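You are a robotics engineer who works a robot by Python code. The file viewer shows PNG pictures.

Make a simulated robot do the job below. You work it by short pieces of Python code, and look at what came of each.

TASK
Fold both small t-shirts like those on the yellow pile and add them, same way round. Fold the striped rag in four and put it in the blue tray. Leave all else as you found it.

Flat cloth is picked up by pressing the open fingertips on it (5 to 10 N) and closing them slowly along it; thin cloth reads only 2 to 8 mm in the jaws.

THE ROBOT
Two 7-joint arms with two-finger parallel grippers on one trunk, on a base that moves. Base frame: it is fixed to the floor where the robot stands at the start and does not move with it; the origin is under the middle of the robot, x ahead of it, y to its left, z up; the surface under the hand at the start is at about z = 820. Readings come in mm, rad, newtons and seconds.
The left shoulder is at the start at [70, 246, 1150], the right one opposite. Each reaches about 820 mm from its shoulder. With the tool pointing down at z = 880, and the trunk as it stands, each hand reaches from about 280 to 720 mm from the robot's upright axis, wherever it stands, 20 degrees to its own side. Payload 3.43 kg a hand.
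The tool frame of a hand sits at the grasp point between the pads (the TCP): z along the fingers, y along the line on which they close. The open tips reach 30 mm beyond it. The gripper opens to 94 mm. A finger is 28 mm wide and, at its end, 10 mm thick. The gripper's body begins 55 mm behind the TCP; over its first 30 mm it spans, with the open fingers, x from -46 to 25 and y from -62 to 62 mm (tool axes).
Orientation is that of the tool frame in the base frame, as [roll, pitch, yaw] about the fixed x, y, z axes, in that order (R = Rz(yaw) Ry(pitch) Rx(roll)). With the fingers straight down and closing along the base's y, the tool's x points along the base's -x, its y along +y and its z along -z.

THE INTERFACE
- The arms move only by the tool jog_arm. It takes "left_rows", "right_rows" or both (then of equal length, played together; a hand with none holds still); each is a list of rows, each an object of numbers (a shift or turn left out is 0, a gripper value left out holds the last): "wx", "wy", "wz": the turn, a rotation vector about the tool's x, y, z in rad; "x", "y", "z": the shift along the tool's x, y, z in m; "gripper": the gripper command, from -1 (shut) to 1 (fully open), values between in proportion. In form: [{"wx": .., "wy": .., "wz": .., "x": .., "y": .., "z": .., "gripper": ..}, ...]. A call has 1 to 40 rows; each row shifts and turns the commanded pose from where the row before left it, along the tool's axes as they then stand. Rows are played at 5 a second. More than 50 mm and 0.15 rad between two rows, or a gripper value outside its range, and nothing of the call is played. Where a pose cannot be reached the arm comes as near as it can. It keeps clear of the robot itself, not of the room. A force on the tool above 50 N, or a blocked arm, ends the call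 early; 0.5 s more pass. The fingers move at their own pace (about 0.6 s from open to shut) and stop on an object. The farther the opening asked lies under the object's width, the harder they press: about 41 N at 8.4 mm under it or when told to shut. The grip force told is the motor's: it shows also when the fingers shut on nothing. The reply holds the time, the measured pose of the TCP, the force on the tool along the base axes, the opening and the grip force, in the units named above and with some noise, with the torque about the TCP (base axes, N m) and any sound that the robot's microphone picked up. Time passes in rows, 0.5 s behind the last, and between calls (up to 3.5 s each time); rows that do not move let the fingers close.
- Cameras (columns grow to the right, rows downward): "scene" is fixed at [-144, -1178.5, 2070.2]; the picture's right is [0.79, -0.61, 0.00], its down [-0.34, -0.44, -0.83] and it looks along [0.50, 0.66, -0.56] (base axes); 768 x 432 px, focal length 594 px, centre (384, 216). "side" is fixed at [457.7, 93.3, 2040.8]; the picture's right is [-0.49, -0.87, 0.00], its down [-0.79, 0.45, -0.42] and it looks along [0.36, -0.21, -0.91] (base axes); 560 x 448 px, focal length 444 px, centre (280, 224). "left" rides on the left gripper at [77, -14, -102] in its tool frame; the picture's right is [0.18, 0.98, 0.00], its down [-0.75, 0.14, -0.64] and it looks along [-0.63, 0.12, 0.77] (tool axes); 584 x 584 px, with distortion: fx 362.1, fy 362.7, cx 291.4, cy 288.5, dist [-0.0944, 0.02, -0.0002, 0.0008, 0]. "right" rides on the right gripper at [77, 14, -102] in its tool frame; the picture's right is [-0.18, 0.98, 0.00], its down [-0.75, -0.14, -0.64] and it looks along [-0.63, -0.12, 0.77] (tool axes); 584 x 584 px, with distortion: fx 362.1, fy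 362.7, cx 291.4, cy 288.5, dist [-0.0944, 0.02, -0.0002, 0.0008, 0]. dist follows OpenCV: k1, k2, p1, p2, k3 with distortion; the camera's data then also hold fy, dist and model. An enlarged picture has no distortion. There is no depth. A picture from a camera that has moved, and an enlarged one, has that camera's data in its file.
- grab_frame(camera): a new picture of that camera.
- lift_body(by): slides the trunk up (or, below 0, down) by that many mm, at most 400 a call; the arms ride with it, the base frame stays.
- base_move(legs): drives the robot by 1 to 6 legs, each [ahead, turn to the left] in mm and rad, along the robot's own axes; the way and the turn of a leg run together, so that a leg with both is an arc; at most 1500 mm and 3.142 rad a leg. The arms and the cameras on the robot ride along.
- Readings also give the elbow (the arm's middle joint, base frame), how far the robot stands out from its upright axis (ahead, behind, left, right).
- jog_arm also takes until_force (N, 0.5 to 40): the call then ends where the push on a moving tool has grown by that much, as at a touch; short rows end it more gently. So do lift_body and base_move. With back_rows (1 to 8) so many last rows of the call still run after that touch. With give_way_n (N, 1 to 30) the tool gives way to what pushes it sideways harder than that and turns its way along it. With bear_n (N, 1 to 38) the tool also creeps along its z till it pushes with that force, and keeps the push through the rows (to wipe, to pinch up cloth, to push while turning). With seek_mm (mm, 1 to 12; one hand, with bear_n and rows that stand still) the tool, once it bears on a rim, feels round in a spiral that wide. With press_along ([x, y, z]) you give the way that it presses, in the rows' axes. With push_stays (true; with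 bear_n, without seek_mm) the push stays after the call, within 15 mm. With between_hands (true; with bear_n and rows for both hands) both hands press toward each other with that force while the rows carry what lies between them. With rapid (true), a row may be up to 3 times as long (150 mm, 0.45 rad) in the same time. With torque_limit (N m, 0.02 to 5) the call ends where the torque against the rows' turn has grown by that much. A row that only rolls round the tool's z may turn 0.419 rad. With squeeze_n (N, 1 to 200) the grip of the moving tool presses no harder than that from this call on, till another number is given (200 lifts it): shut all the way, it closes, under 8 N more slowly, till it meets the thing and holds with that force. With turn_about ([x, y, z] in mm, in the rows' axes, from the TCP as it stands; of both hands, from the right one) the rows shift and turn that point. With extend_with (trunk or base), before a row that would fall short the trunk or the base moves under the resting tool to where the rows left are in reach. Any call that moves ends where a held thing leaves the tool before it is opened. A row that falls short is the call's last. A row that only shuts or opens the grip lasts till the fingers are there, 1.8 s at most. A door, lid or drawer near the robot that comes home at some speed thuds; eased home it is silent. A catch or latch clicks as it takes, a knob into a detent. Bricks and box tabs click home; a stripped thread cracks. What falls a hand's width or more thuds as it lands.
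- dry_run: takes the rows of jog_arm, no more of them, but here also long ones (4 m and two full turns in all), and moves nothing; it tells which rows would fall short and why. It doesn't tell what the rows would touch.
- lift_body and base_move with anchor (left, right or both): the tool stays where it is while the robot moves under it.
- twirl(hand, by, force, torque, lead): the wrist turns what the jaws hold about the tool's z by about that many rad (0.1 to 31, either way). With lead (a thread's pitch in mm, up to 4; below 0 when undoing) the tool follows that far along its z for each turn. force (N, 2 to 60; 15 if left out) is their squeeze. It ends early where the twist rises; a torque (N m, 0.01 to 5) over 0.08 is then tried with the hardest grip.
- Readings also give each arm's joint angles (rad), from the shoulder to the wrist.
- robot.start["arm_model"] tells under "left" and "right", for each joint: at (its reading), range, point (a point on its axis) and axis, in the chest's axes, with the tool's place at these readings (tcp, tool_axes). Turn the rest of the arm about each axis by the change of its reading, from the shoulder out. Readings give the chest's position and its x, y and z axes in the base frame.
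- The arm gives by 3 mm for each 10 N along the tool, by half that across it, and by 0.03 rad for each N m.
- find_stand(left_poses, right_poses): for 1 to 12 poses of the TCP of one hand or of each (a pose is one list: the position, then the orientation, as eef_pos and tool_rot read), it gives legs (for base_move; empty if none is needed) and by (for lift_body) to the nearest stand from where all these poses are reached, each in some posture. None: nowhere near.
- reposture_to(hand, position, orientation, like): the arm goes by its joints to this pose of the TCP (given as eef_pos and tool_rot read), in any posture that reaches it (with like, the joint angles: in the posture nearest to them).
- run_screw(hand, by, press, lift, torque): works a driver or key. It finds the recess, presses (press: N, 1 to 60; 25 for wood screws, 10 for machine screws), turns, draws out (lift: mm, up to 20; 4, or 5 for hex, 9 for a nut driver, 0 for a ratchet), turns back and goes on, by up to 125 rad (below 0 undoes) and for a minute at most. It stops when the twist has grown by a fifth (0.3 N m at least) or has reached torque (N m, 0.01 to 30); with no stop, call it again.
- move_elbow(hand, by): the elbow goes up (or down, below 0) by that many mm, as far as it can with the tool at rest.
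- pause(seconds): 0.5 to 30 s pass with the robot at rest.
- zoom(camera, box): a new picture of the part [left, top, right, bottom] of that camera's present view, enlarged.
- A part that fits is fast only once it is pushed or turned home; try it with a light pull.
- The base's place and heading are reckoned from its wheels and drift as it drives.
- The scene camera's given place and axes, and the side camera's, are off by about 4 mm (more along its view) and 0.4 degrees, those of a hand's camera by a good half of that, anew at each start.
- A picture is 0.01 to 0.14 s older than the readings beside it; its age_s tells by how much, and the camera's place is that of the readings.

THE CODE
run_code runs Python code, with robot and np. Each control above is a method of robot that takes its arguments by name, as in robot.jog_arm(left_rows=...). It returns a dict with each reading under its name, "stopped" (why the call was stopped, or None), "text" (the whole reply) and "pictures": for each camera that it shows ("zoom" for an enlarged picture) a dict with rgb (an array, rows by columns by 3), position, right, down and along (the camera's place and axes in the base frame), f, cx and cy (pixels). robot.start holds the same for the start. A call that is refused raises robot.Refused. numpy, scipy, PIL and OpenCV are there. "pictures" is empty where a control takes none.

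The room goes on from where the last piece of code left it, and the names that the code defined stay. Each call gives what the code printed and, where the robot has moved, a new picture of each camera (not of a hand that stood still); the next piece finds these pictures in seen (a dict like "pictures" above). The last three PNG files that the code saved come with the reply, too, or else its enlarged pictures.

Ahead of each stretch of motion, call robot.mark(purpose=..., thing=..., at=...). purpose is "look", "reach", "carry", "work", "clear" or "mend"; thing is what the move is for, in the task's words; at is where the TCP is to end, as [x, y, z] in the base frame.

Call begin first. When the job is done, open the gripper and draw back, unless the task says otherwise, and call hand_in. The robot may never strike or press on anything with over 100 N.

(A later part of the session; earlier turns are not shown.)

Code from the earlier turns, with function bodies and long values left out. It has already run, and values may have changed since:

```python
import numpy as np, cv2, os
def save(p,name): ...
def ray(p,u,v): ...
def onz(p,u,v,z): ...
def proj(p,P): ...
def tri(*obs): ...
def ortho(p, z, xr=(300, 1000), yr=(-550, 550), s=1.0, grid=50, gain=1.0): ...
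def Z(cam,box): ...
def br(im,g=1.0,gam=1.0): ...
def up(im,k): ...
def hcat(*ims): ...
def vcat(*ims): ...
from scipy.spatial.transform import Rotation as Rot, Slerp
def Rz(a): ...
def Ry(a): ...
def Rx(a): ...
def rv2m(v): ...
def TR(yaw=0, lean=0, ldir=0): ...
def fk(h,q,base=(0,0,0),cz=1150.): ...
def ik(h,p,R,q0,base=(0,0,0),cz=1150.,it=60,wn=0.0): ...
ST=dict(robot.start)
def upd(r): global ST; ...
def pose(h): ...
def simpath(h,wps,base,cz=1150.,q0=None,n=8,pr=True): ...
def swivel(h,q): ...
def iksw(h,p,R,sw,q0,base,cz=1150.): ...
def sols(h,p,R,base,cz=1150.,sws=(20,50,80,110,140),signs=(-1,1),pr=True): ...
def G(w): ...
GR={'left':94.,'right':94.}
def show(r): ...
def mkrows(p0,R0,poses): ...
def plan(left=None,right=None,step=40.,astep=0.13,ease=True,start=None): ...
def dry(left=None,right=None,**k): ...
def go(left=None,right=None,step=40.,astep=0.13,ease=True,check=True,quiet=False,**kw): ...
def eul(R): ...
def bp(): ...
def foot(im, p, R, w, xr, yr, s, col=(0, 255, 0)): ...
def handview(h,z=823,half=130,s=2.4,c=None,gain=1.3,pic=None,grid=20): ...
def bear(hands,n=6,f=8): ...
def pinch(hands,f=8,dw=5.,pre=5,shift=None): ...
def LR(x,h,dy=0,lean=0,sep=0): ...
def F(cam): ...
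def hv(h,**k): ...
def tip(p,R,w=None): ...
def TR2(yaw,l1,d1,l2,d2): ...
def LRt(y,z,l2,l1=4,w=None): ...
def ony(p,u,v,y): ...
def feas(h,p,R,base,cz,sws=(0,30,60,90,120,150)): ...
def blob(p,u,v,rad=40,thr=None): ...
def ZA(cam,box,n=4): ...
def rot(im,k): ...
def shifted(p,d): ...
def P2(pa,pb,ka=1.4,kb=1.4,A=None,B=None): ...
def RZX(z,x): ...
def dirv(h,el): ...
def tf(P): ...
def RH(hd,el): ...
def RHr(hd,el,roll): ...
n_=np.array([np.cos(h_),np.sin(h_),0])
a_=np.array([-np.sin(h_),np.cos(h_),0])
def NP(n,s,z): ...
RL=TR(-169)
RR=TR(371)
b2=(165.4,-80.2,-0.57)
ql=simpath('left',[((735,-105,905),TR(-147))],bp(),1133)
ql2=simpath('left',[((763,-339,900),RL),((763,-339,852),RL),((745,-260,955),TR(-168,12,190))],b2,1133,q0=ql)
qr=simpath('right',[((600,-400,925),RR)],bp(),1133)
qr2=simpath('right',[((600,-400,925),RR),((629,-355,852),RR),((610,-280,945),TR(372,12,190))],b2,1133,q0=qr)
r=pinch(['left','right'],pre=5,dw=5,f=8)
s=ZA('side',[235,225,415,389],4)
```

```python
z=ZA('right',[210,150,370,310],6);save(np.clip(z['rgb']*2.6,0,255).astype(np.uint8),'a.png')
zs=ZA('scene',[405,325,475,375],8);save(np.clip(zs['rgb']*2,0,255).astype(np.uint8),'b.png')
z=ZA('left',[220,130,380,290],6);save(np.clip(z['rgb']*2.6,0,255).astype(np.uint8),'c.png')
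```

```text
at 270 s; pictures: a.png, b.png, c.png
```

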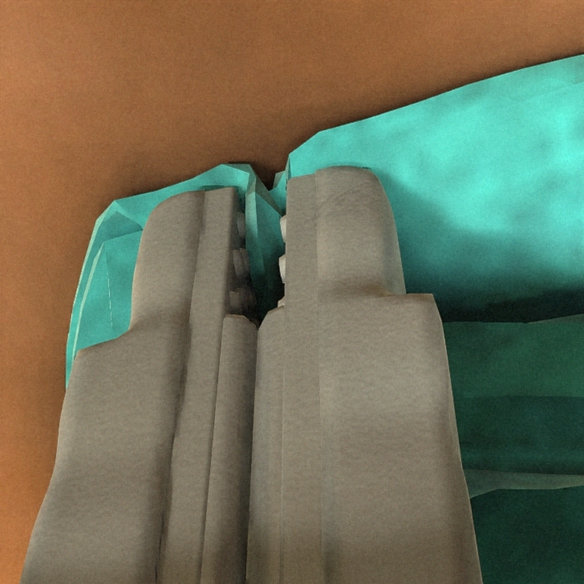

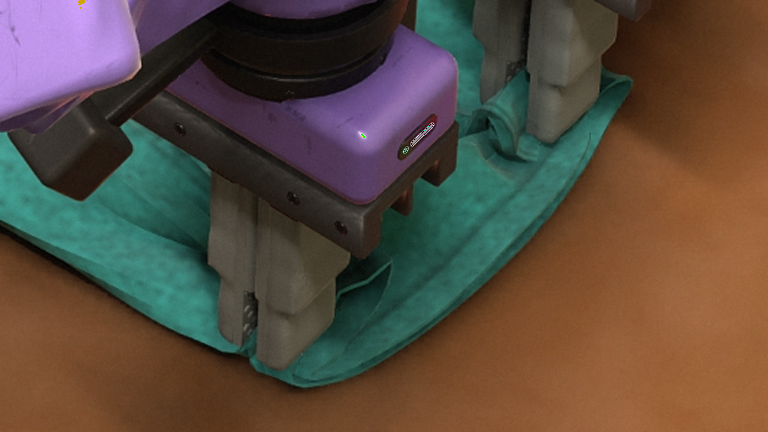

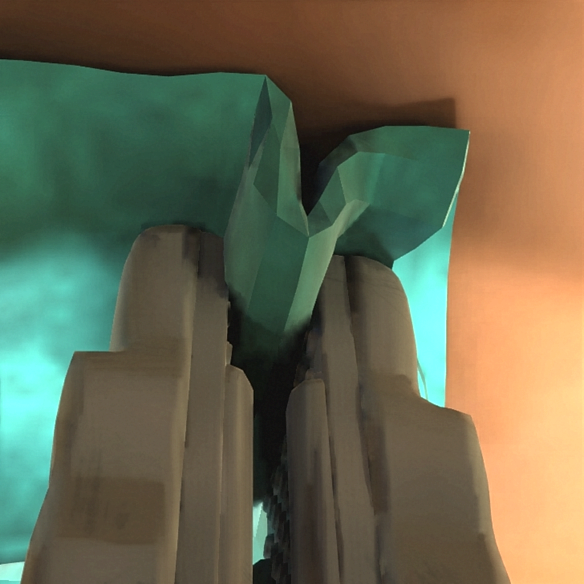

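```python
pl=pose('left')[0];pr=pose('right')[0];nl=pl@n_;nr=pr@n_;print(nl,pl@a_,nr,pr@a_)
def arcw(i0,i1):
    Lq=[(-514,848,1,0),(-494,880,5,0),(-450,920,10,0),(-395,942,12,0),(-330,942,11,6),(-272,925,7,16),(-228,892,3,27),(-211,870,0,32)]
    Rq=[(-500,846,1,0),(-482,876,5,0),(-443,913,10,0),(-393,934,12,0),(-332,934,11,6),(-279,918,7,16),(-238,888,3,27),(-223,868,0,32)]
    L=[tip(NP(nl,s,z),TR2(-169+i,l1,14.5,l2,284.5),0) for i,(s,z,l1,l2) in enumerate(Lq)][i0:i1]
    R=[tip(NP(nr,s,z),TR2(371+i,l1,14.5,l2,284.5),0) for i,(s,z,l1,l2) in enumerate(Rq)][i0:i1]
    return L,R
L1,R1=arcw(0,4);L2,R2=arcw(3,8)
ql=simpath('left',[w[:2] for w in L1],bp(),1131);qr=simpath('right',[w[:2] for w in R1],bp(),1131)
for hd in (-0.1,):
    b3=(168,-81,hd);print(hd)
    simpath('left',[w[:2] for w in L2],b3,1131,q0=ql);simpath('right',[w[:2] for w in R2],b3,1131,q0=qr)
print(dry(left=L1,right=R1))
```

```text
646.798766559825 -520.42215131246 513.1059815472481 -505.78182223211127
left [ 754.4 -335.8  878. ] q [ 1.63  0.27  1.23  1.01 -0.89 -1.59 -1.19] err 0/0.00 worst 0 elbow [ 632.  -31. 1139.] wrist [ 751. -337. 1068.]
left [ 747.4 -317.   909.9] q [ 1.74  0.35  1.2   1.21 -0.92 -1.61 -1.06] err 0/0.00 worst 0 elbow [ 640.   -5. 1167.] wrist [ 731. -321. 1099.]
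left [ 733.8 -275.   949.5] q [ 1.89  0.5   1.16  1.49 -0.95 -1.65 -0.9 ] err 0/0.00 worst 0 elbow [ 644.   41. 1203.] wrist [ 702. -283. 1137.]
left [ 719.1 -222.   971.3] q [ 2.    0.68  1.12  1.74 -0.96 -1.68 -0.81] err 0/0.00 worst 0 elbow [ 642.   96. 1220.] wrist [ 681. -232. 1157.]
right [ 621.4 -355.7  876. ] q [ 1.9   0.04  0.92  1.33 -0.69 -1.26  0.63] err 0/0.00 worst 0 elbow [ 337. -470. 1209.] wrist [ 618. -356. 1066.]
right [ 614.9 -338.8  905.9] q [ 1.99  0.08  0.95  1.46 -0.73 -1.19  0.66] err 0/0.00 worst 0 elbow [ 323. -476. 1234.] wrist [ 599. -343. 1095.]
right [ 602.6 -301.7  942.5] q [ 2.1   0.1   1.    1.61 -0.78 -1.11  0.75] err 0/0.00 worst 0 elbow [ 309. -472. 1265.] wrist [ 571. -310. 1130.]
right [ 589.1 -253.6  963.3] q [ 2.18  0.05  1.04  1.69 -0.78 -1.08  0.85] err 0/0.00 worst 0 elbow [ 308. -452. 1285.] wrist [ 551. -263. 1149.]
-0.1
left [ 719.1 -222.   971.3] q [ 1.8  -0.11  1.32  1.03 -0.92 -1.72 -1.15] err 0/0.00 worst 0 elbow [ 534.   68. 1187.] wrist [ 681. -232. 1157.]
left [ 702.5 -156.   971.3] q [ 1.84  0.22  1.32  1.47 -1.02 -1.56 -1.08] err 0/0.00 worst 0 elbow [ 544.  165. 1201.] wrist [ 663. -146. 1157.]
left [688.7 -94.4 953.6] q [ 1.78  0.56  1.35  1.77 -1.16 -1.36 -1.15] err 0/0.00 worst 0 elbow [ 530.  260. 1178.] wrist [ 653.  -50. 1135.]
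left [678.4 -46.  918.7] q [ 1.63  0.84  1.38  1.93 -1.27 -1.11 -1.35] err 0/0.00 worst 0 elbow [ 496.  330. 1138.] wrist [ 647.   35. 1088.]
left [675.  -26.9 895.4] q [ 1.54  0.93  1.4   1.94 -1.25 -0.99 -1.52] err 0/0.00 worst 0 elbow [ 478.  352. 1119.] wrist [ 650.   71. 1057.]
right [ 589.1 -253.6  963.3] q [ 2.5   0.56  0.67  2.17 -0.94 -0.97  1.11] err 0/0.00 worst 0 elbow [ 370. -487. 1322.] wrist [ 551. -263. 1149.]
right [ 573.6 -191.4  963.3] q [ 2.5   0.29  0.78  2.13 -0.87 -1.    1.29] err 0/0.00 worst 0 elbow [ 392. -414. 1345.] wrist [ 534. -182. 1149.]
right [ 561.  -134.6  946.6] q [ 2.46 -0.03  0.87  1.97 -0.71 -1.16  1.41] err 0/0.00 worst 0 elbow [ 412. -322. 1343.] wrist [ 526.  -90. 1128.]
right [551.4 -89.2 914.7] q [ 2.38 -0.34  0.89  1.74 -0.54 -1.36  1.5 ] err 0/0.00 worst 0 elbow [ 421. -235. 1310.] wrist [ 520.   -8. 1084.]
right [548.6 -72.  893.4] q [ 2.19 -0.39  0.92  1.59 -0.55 -1.59  1.63] err 0/0.00 worst 0 elbow [ 445. -223. 1267.] wrist [ 523.   25. 1055.]
dry(6 rows): every row is in reach
True
at 270 s; pictures: scene, side
```

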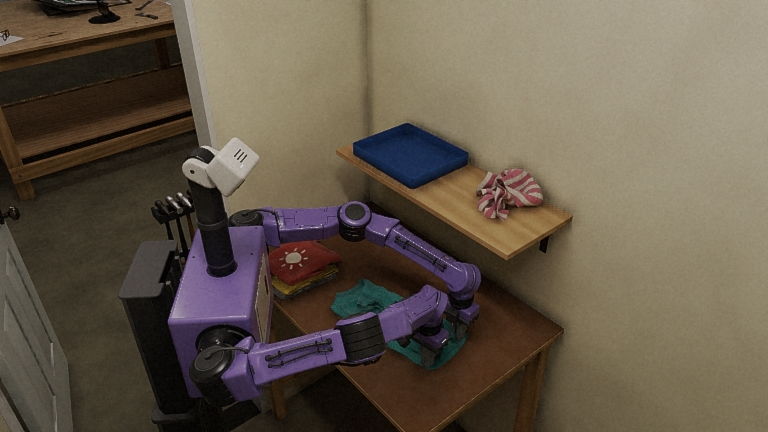

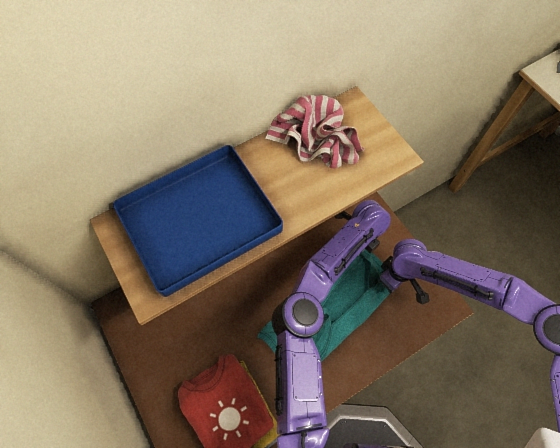

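```python
robot.mark(purpose='work',thing='teal t-shirt: fold hem up to the collar',at=[675,-27,895])
r=go(left=L1,right=R1,step=18,astep=0.08)
zs=ZA('scene',[330,270,480,380],4);save(np.clip(zs['rgb']*1.6,0,255).astype(np.uint8),'b.png')
```

```text
dry(11 rows): every row is in reach
t=272.3 stop=None base=[172.0, -82.6, -0.58] cz=1134
 left p=[ 720.7 -222.2  967. ] rpy=[-180.  -12.   14.] F=[1.2, -0.4, -0.7] w=7.6 gf=15 q=[ 2.    0.68  1.1   1.72 -0.97 -1.66 -0.83] elb=[639.0, 94.0, 1221.0]
 right p=[ 591.3 -254.3  959. ] rpy=[ 180.   11. -166.] F=[-0.2, -0.5, 0.1] w=4.2 gf=41 q=[ 2.16  0.02  1.03  1.64 -0.75 -1.08  0.82] elb=[308.0, -446.0, 1282.0]
left joints allow a turn about the tool's z of: [2.269, -4.887]
right joints allow a turn about the tool's z of: [2.094, -4.189]
at 273 s; pictures: scene, right, left, side, b.png
```

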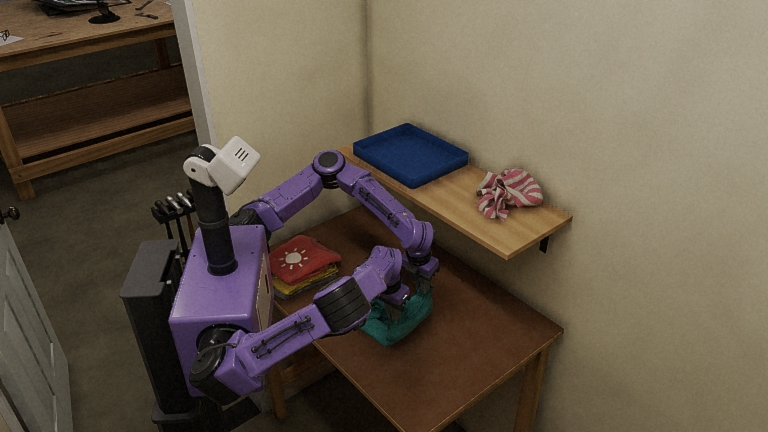

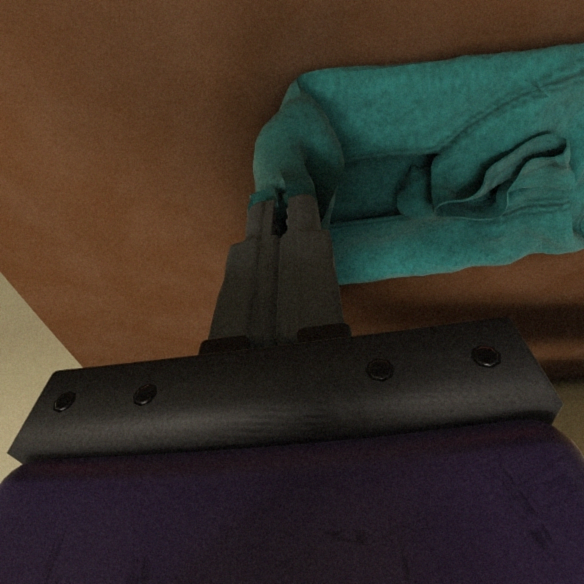

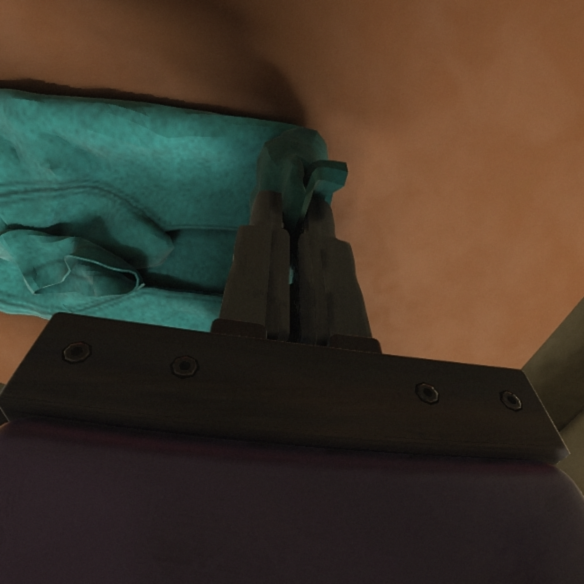

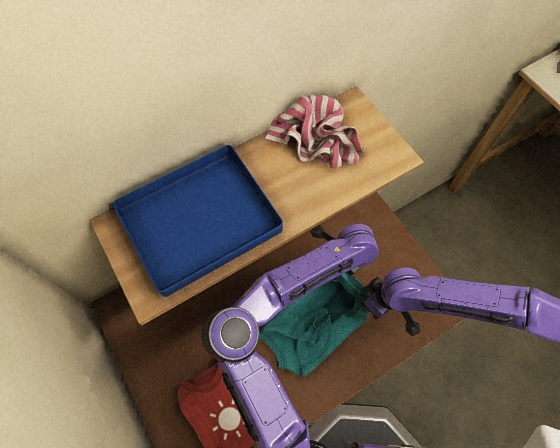

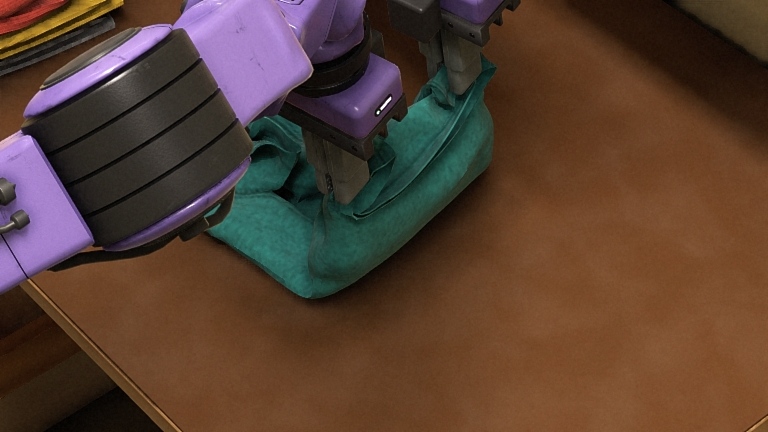

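```python
r=upd(robot.base_move(legs=[[0,0.5]],anchor='both'));show(r)
l=F('left');rr=F('right')
save(hcat(ortho(l,830,(480,800),(-260,80),2,20,1.6),ortho(rr,830,(480,800),(-260,80),2,20,1.6)),'a.png')
s=ZA('side',[235,225,415,389],4)
save(ortho(s,828,(460,860),(-440,100),2,20,1.3),'b.png')
```

```text
t=281.1 stop=None base=[168.3, -78.0, -0.081] cz=1134
 left p=[ 720.5 -222.3  966.7] rpy=[-180.  -12.   14.] F=[-0.4, 1.3, -0.7] w=7.6 gf=16 q=[ 1.79 -0.15  1.29  0.99 -0.91 -1.69 -1.18] elb=[528.0, 64.0, 1188.0]
 right p=[ 590.4 -254.7  958.6] rpy=[ 180.   12. -166.] F=[0.0, 0.2, 0.8] w=4.2 gf=41 q=[ 2.49  0.57  0.65  2.17 -0.95 -0.96  1.1 ] elb=[375.0, -487.0, 1322.0]
at 282 s; pictures: scene, side, a.png, b.png
```

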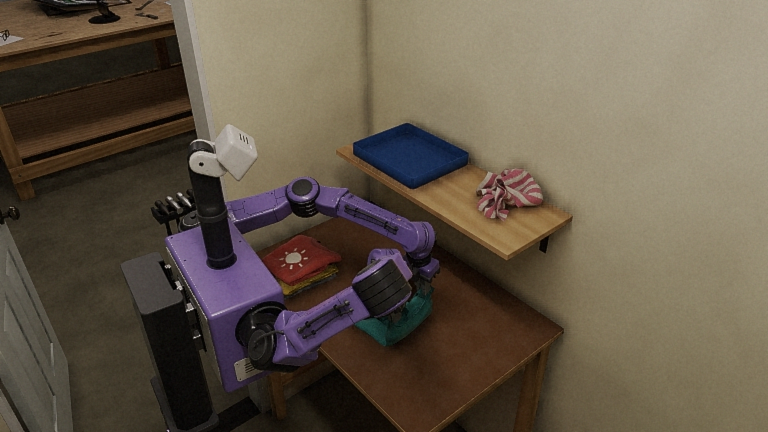

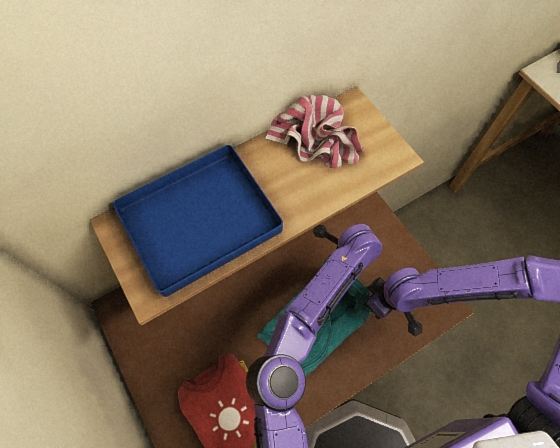

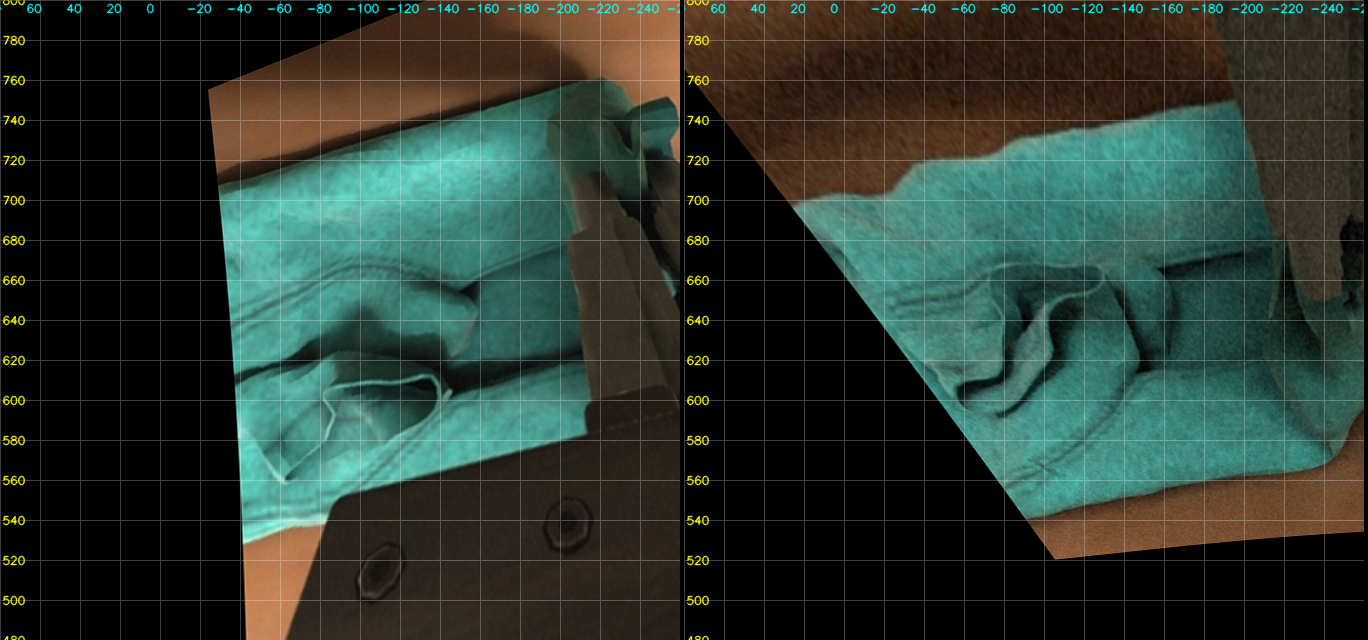

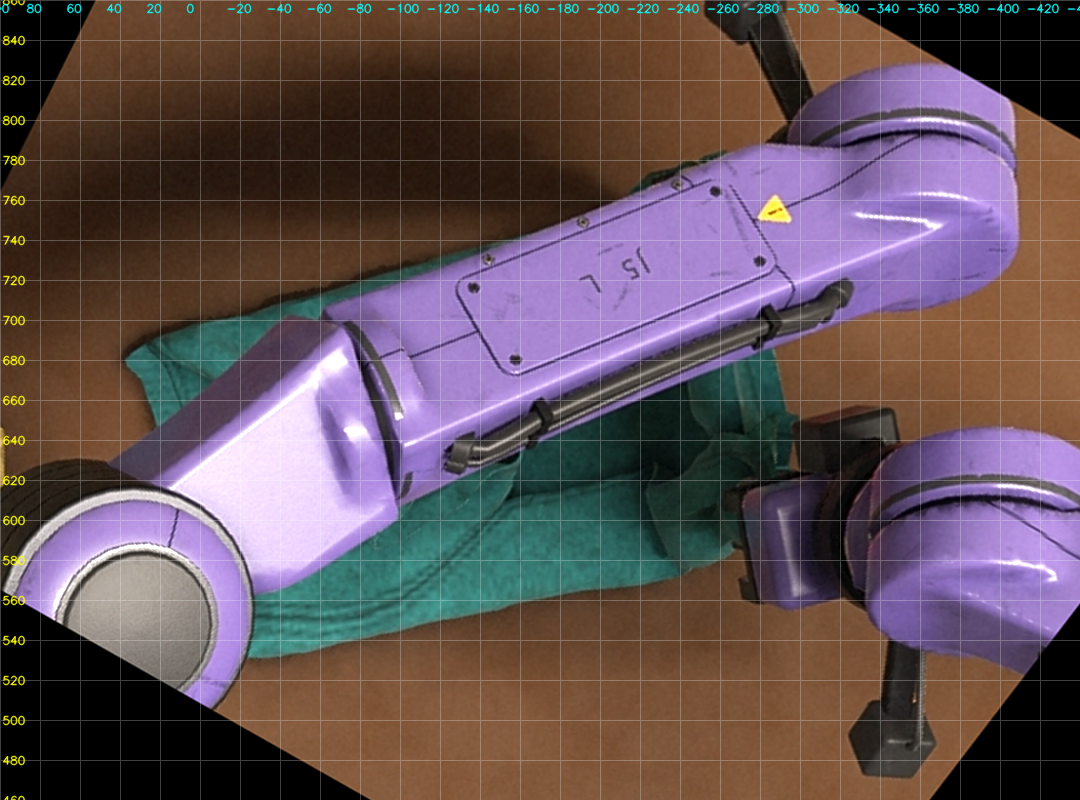

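```python
nl+=3;nr+=3
def arc2():
    Lq=[(-325,942,11,6),(-262,926,7,16),(-216,893,3,26),(-199,870,0,30)]
    Rq=[(-327,934,11,6),(-268,919,7,16),(-226,889,3,26),(-211,868,0,30)]
    L=[tip(NP(nl,s,z),TR2(-165+i,l1,14.5,l2,284.5),0) for i,(s,z,l1,l2) in enumerate(Lq)]
    R=[tip(NP(nr,s,z),TR2(375+i,l1,14.5,l2,284.5),0) for i,(s,z,l1,l2) in enumerate(Rq)]
    return L,R
L2,R2=arc2()
def elbow_q(h,by,q=None,base=None,cz=1134):
    base=base or bp();q=np.array(ST[h+'_joint angles'] if q is None else q,float)
    p0,R0,pts,_=fk(h,q,base,cz);z0=pts[3][2]
    for it in range(400):
        J=np.zeros((6,7));ez=np.zeros(7);p,R,pts,_=fk(h,q,base,cz)
        if (pts[3][2]-z0-by)*np.sign(by)>=0: break
        for j in range(7):
            qq=q.copy();qq[j]+=1e-4;p2,R2_,pts2,_=fk(h,qq,base,cz)
            J[:3,j]=(p2-p)/1e-4/300;J[3:,j]=Rot.from_matrix(R2_@R.T).as_rotvec()/1e-4;ez[j]=(pts2[3][2]-pts[3][2])/1e-4
        nv=np.linalg.svd(J)[2][-1];nv*=np.sign(nv@ez)*np.sign(by)
        q,_,_=ik(h,p0,R0,q+0.02*nv,base,cz)
    return q
for by in (0.1,30,45):
    print(by);q=elbow_q('left',by);simpath('left',[w[:2] for w in L2],bp(),1134,q0=q)
simpath('right',[w[:2] for w in R2],bp(),1134)
```

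```text
0.1
left [ 704.2 -150.4  971.3] q [ 1.86  0.19  1.28  1.45 -1.   -1.52 -1.11] err 0/0.00 worst 0 elbow [ 539.  166. 1210.] wrist [ 664. -141. 1157.]
left [689.1 -83.9 954.6] q [ 1.81  0.54  1.3   1.76 -1.14 -1.31 -1.18] err 0/0.00 worst 0 elbow [ 524.  266. 1189.] wrist [ 654.  -39. 1136.]
left [678.4 -34.1 919.9] q [ 1.68  0.82  1.32  1.91 -1.24 -1.09 -1.38] err 0/0.00 worst 0 elbow [ 491.  335. 1151.] wrist [ 648.   44. 1090.]
left [675.2 -15.4 896. ] q [ 1.59  0.9   1.33  1.91 -1.22 -1.   -1.53] err 0/0.00 worst 0 elbow [ 476.  354. 1132.] wrist [ 651.   77. 1061.]
30
left [ 704.2 -150.4  971.3] q [ 2.06  0.11  1.04  1.45 -0.84 -1.3  -1.24] err 0/0.00 worst 0 elbow [ 522.  147. 1256.] wrist [ 664. -141. 1157.]
left [689.1 -83.9 954.6] q [ 2.06  0.45  1.02  1.76 -1.   -1.06 -1.31] err 0/0.00 worst 0 elbow [ 513.  244. 1247.] wrist [ 654.  -39. 1136.]
left [678.4 -34.1 919.9] q [ 1.96  0.73  1.    1.91 -1.12 -0.86 -1.48] err 0/0.00 worst 0 elbow [ 492.  317. 1208.] wrist [ 648.   44. 1090.]
left [675.2 -15.4 896. ] q [ 1.87  0.83  1.01  1.91 -1.1  -0.8  -1.63] err 0/0.00 worst 0 elbow [ 483.  340. 1183.] wrist [ 651.   77. 1061.]
45
left [ 704.2 -150.4  971.3] q [ 2.15  0.04  0.92  1.45 -0.72 -1.18 -1.33] err 0/0.00 worst 0 elbow [ 508.  131. 1279.] wrist [ 664. -141. 1157.]
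left [689.1 -83.9 954.6] q [ 2.18  0.37  0.87  1.76 -0.88 -0.92 -1.41] err 0/0.00 worst 0 elbow [ 503.  225. 1278.] wrist [ 654.  -39. 1136.]
left [678.4 -34.1 919.9] q [ 2.1   0.64  0.83  1.91 -1.02 -0.72 -1.58] err 0/0.00 worst 0 elbow [ 491.  300. 1241.] wrist [ 648.   44. 1090.]
left [675.2 -15.4 896. ] q [ 2.01  0.75  0.84  1.91 -1.   -0.68 -1.72] err 0/0.00 worst 0 elbow [ 485.  326. 1212.] wrist [ 651.   77. 1061.]
right [ 575.2 -185.8  963.3] q [ 2.5   0.29  0.77  2.14 -0.88 -0.99  1.3 ] err 0/0.00 worst 0 elbow [ 398. -408. 1349.] wrist [ 535. -176. 1149.]
right [ 561.2 -123.2  947.6] q [ 2.46 -0.04  0.87  1.97 -0.7  -1.15  1.43] err 0/0.00 worst 0 elbow [ 417. -311. 1345.] wrist [ 526.  -79. 1129.]
right [551.4 -77.3 915.9] q [ 2.37 -0.33  0.89  1.73 -0.54 -1.35  1.5 ] err 0/0.00 worst 0 elbow [ 426. -229. 1312.] wrist [ 521.    1. 1086.]
right [548.7 -60.5 894. ] q [ 2.21 -0.4   0.9   1.59 -0.53 -1.53  1.6 ] err 0/0.00 worst 0 elbow [ 445. -213. 1274.] wrist [ 525.   31. 1058.]
at 282 s; pictures: none, as the robot has not moved
```

```python
r=upd(robot.move_elbow(hand='left',by=55));show(r)
print(simpath('left',[w[:2] for w in L2],bp(),1134))
r=go(left=L2[:3],right=R2[:3],step=18,astep=0.08)
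if not r['stopped'] and ST['left_elbow'][1]<305 if 'left_elbow' in ST else False:
    r=go(left=L2[3:],right=R2[3:],step=14,astep=0.08)
print([k for k in ST if 'elbow' in k])
s=ZA('side',[235,265,375,377],4)
save(ortho(s,840,(480,800),(-280,100),2.4,20,1.3),'b.png')
```

```text
t=282.6 stop=None base=[168.3, -78.0, -0.083] cz=1135
 left p=[ 720.1 -223.1  966.8] rpy=[-180.  -12.   14.] F=[-0.3, 1.1, -0.6] w=7.6 gf=15 q=[ 2.03 -0.27  0.89  0.99 -0.53 -1.42 -1.38] elb=[502.0, 37.0, 1238.0]
 right p=[ 590.1 -255.   958.7] rpy=[ 180.   12. -166.] F=[0.0, 0.1, 0.2] w=4.2 gf=41 q=[ 2.49  0.56  0.64  2.17 -0.95 -0.96  1.1 ] elb=[375.0, -487.0, 1322.0]
left [ 704.2 -150.4  971.3] q [ 2.19  0.02  0.87  1.45 -0.67 -1.14 -1.37] err 0/0.00 worst 0 elbow [ 503.  124. 1287.] wrist [ 664. -141. 1157.]
left [689.1 -83.9 954.6] q [ 2.22  0.33  0.82  1.76 -0.83 -0.88 -1.45] err 0/0.00 worst 0 elbow [ 499.  216. 1289.] wrist [ 654.  -39. 1136.]
left [678.4 -34.1 919.9] q [ 2.15  0.61  0.77  1.91 -0.97 -0.67 -1.62] err 0/0.00 worst 0 elbow [ 490.  292. 1253.] wrist [ 648.   44. 1090.]
left [675.2 -15.4 896. ] q [ 2.05  0.73  0.79  1.92 -0.95 -0.64 -1.76] err 0/0.00 worst 0 elbow [ 486.  320. 1222.] wrist [ 651.   77. 1061.]
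[ 2.1  0.7  0.8  1.9 -1.  -0.6 -1.8]
dry(13 rows): every row is in reach
t=286.6 stop=None base=[168.3, -78.0, -0.083] cz=1134
 left p=[678.5 -33.2 919.7] rpy=[154.  -1.  18.] F=[0.2, 0.8, -0.7] w=7.4 gf=14 q=[ 2.16  0.62  0.75  1.92 -0.95 -0.67 -1.64] elb=[488.0, 290.0, 1254.0]
 right p=[551.  -76.8 915.5] rpy=[-154.    2. -162.] F=[0.4, -0.2, 0.5] w=4.0 gf=41 q=[ 2.1  -0.17  1.05  1.72 -0.74 -1.66  1.75] elb=[471.0, -280.0, 1263.0]
left joints allow a turn about the tool's z of: [1.571, -6.283]
right joints allow a turn about the tool's z of: [0.873, -5.411]
dry(3 rows): every row is in reach
t=287.7 stop=None base=[168.3, -78.0, -0.083] cz=1134
 left p=[675.7 -14.6 895.6] rpy=[150.   1.  18.] F=[0.3, 0.4, -0.1] w=7.2 gf=14 q=[ 2.07  0.73  0.76  1.92 -0.95 -0.62 -1.78] elb=[484.0, 316.0, 1226.0]
 right p=[549.4 -60.3 894.5] rpy=[-150.   -2. -163.] F=[0.1, -0.7, 1.4] w=4.0 gf=41 q=[ 2.05 -0.31  1.    1.57 -0.64 -1.73  1.75] elb=[470.0, -243.0, 1244.0]
left joints allow a turn about the tool's z of: [1.396, -6.283]
right joints allow a turn about the tool's z of: [0.349, -5.411]
['left_elbow', 'right_elbow']
at 288 s; pictures: scene, right, left, side, b.png
```

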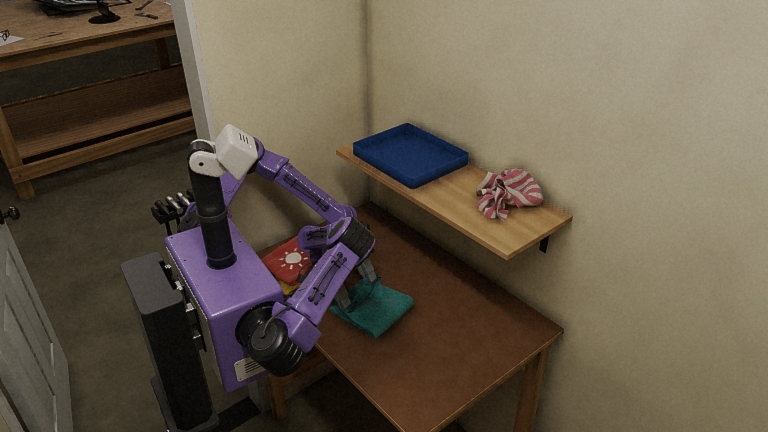

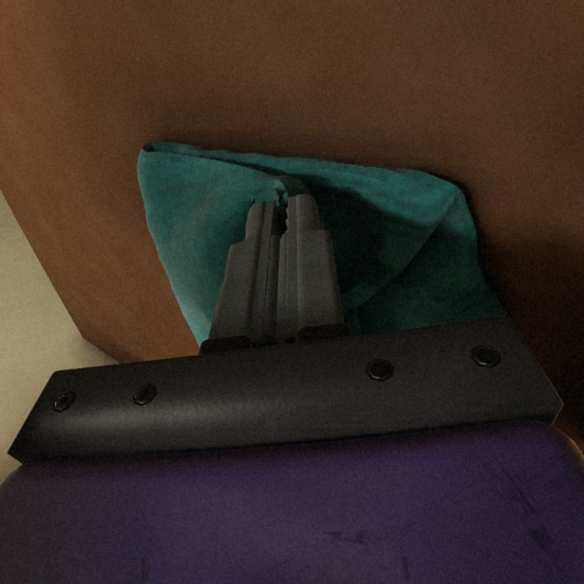

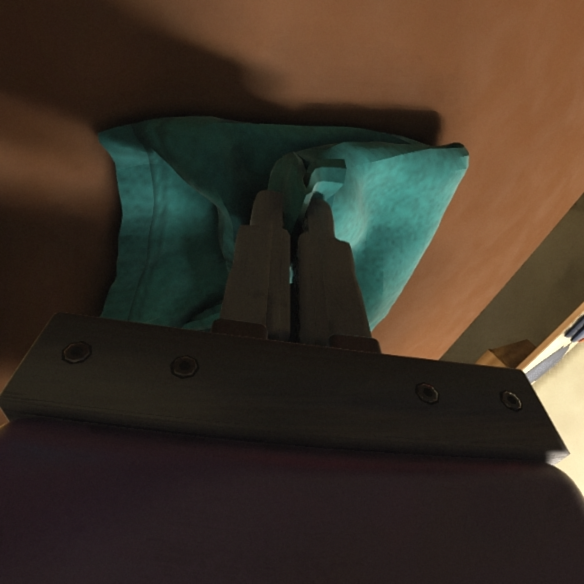

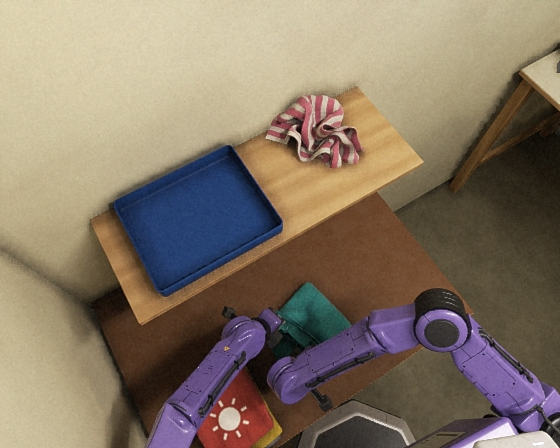

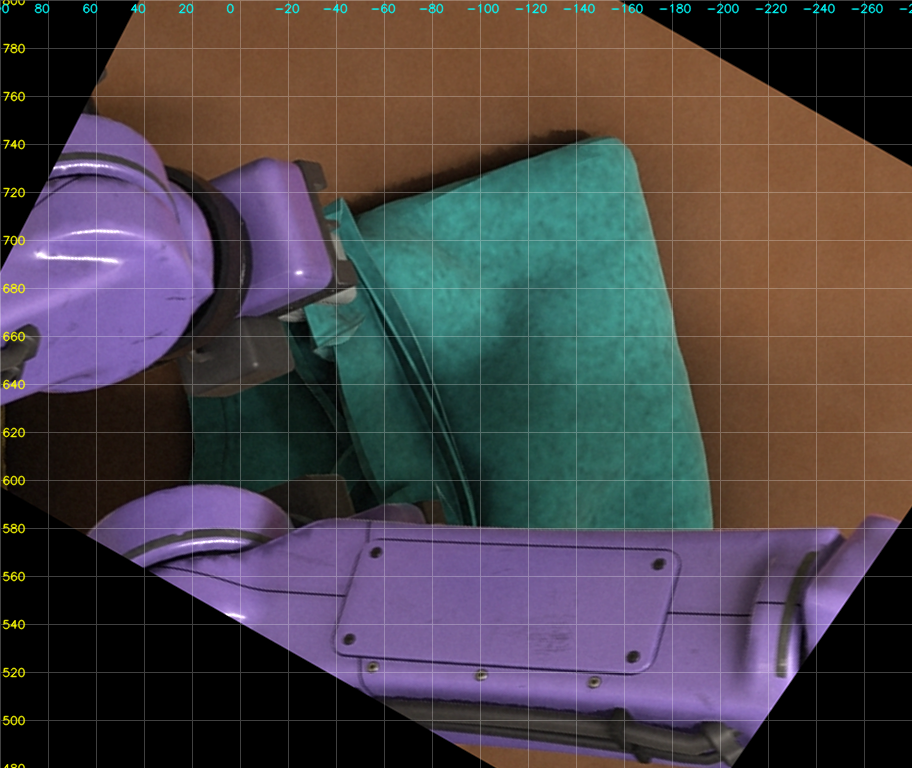

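```python
robot.mark(purpose='clear',thing='teal t-shirt: hem',at=[683,-62,925])
def LRt(sl_,sr_,z,l2,l1=2,w=None):
    return tip(NP(nl,sl_,z),TR2(-164,l1,14.5,l2,284.5),w),tip(NP(nr,sr_,z),TR2(376,l1,14.5,l2,284.5),w)
w=[LRt(-198,-210,872,27,1,28),LRt(-199,-211,884,18,2,30),LRt(-208,-220,904,6,3,26),LRt(-232,-244,906,-3,3,10)]
r=go(left=[x[0] for x in w],right=[x[1] for x in w],step=14,ease=False)
a=ZA('left',[100,80,500,340],3);b=ZA('right',[90,80,490,340],3)
save(hcat(br(a,1.6,.8),br(b,1.8,.7)),'a.png')
s=ZA('side',[235,265,375,377],4)
save(ortho(s,855,(480,800),(-280,100),2.4,20,1.3),'b.png')
```

```text
dry(7 rows): every row is in reach
t=290.0 stop=None base=[168.3, -78.0, -0.083] cz=1133
 left p=[685.7 -65.  936.1] rpy=[-177.   -3.   16.] F=[0.0, 0.1, -0.9] w=10.3 gf=0 q=[ 2.19  0.17  0.77  1.58 -0.56 -1.25 -1.46] elb=[507.0, 164.0, 1283.0]
 right p=[ 559.3 -109.2  935.1] rpy=[ 177.    3. -164.] F=[0.1, -0.3, 0.7] w=9.5 gf=0 q=[ 2.    0.34  1.16  1.97 -0.93 -1.32  1.5 ] elb=[469.0, -426.0, 1240.0]
left joints allow a turn about the tool's z of: [2.443, -2.443]
right joints allow a turn about the tool's z of: [2.443, -4.887]
at 290 s; pictures: scene, right, left, side, a.png, b.png
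```

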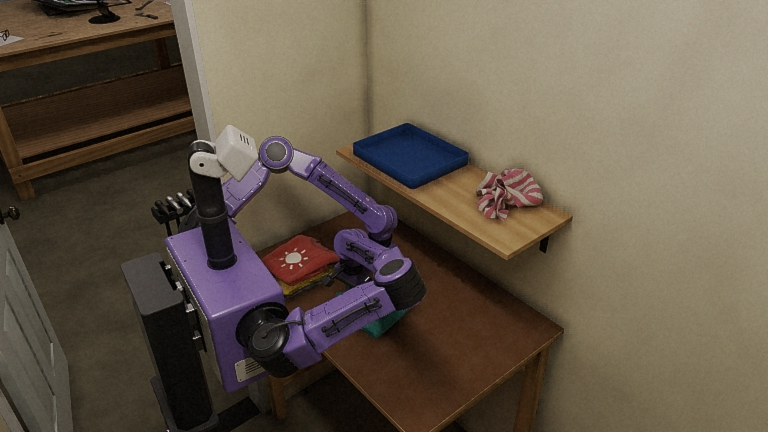

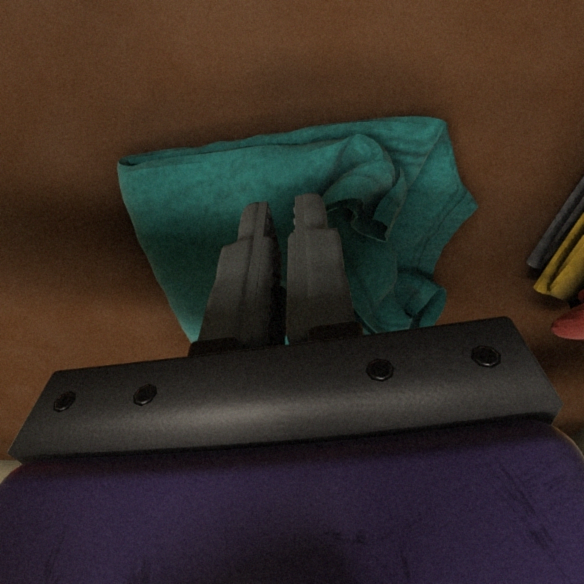

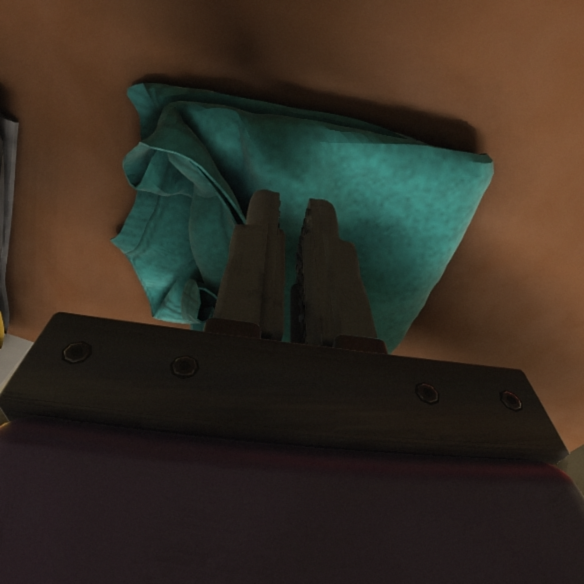

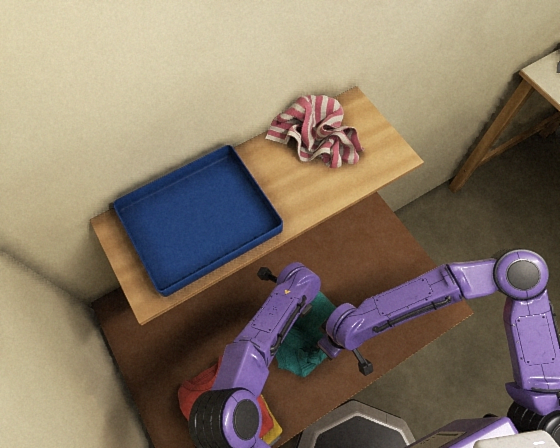

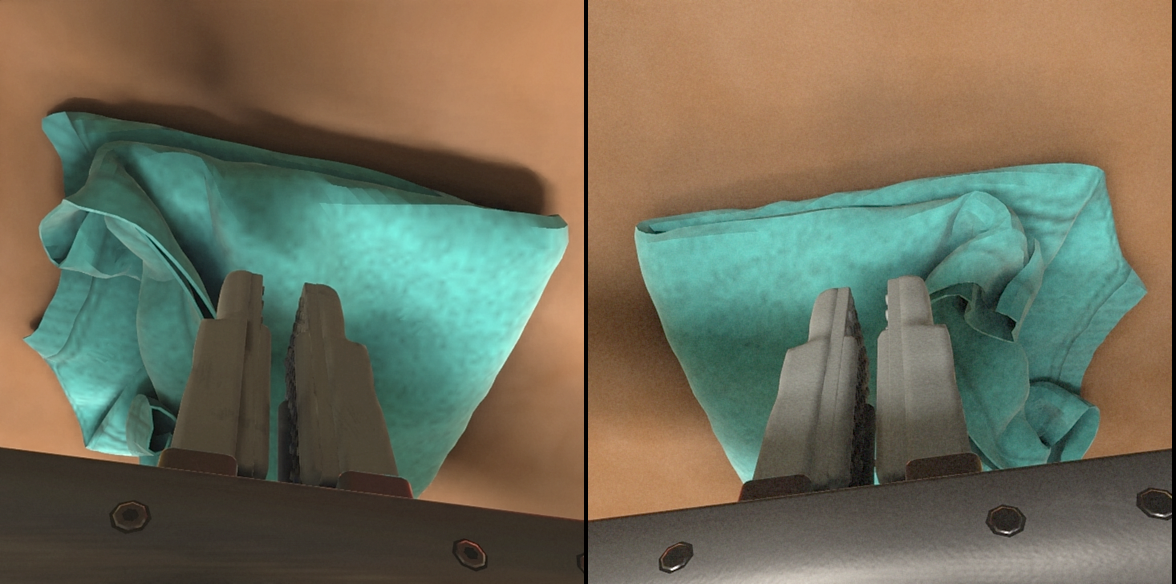

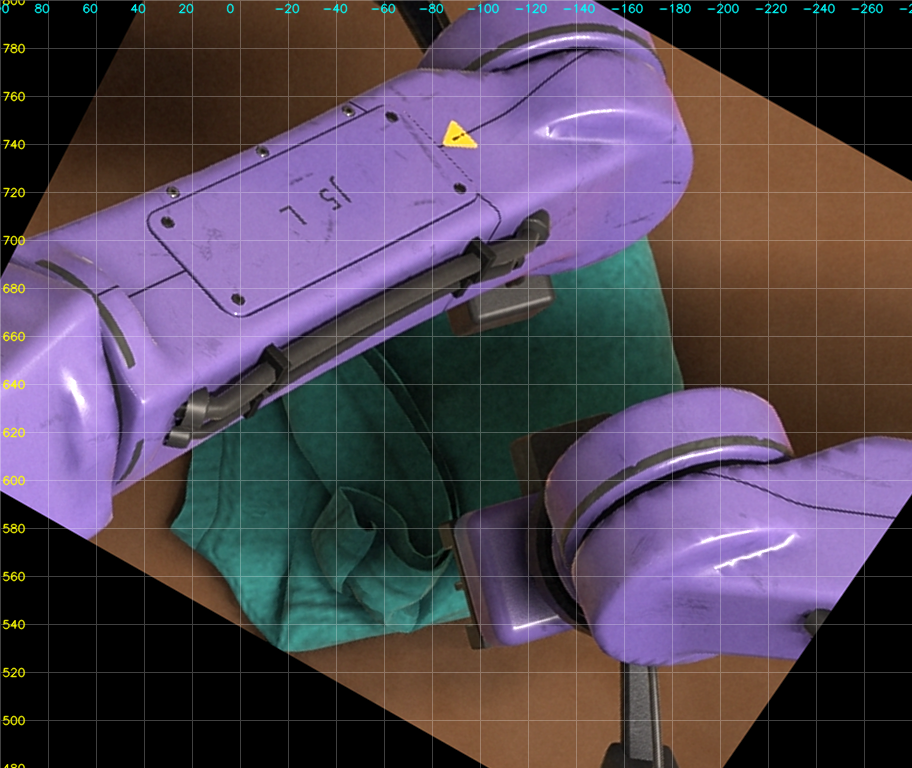

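```python
robot.mark(purpose='work',thing='teal t-shirt: flatten the turned-back hem band',at=[670,-25,868])
RLu=TR2(-165.5,1,14.5,8,104.5);RRu=TR2(374.5,1,14.5,8,104.5)
Lw=[tip(NP(646,-232,880),RLu,0),tip(NP(645,-228,846),RLu,0)]
Rw=[tip(NP(519,-248,880),RRu,0),tip(NP(520,-245,846),RRu,0)]
r=go(left=Lw,right=Rw,step=16,quiet=True)
lr=[{'z':0.0} for _ in range(4)];rr_=[{'z':0.0} for _ in range(4)];last=4
for w in (18,32,46,62,78,94):
    d=(w-last)/2000.*0.9;last=w
    lr.append({'gripper':G(w),'y':-d});rr_.append({'gripper':G(w),'y':d})
r=upd(robot.jog_arm(left_rows=lr,right_rows=rr_,bear_n=4));GR['left']=GR['right']=94.;show(r)
a=ZA('left',[60,60,540,340],3);b=ZA('right',[40,60,520,340],3)
save(hcat(br(a,1.6,.8),br(b,1.8,.7)),'a.png')
s=ZA('side',[235,265,375,377],4)
save(ortho(s,845,(480,800),(-280,100),2.4,20,1.3),'b.png')
```

```text
dry(5 rows): every row is in reach
t=294.3 stop=None base=[168.3, -78.0, -0.083] cz=1134
 left p=[672.3 -22.3 870.3] rpy=[-172.   -1.   14.] F=[-0.2, -0.8, 0.7] w=94.0 gf=0 q=[ 2.1   0.18  0.68  1.63 -0.67 -1.18 -1.49] elb=[520.0, 170.0, 1260.0]
 right p=[555.1 -70.7 875.1] rpy=[ 172.    1. -165.] F=[0.0, -0.9, 0.6] w=93.9 gf=0 q=[ 1.83  0.24  1.14  1.86 -1.06 -1.19  1.5 ] elb=[492.0, -399.0, 1196.0]
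left joints allow a turn about the tool's z of: [1.92, -2.618]
right joints allow a turn about the tool's z of: [2.269, -4.712]
at 294 s; pictures: scene, right, left, side, a.png, b.png
```

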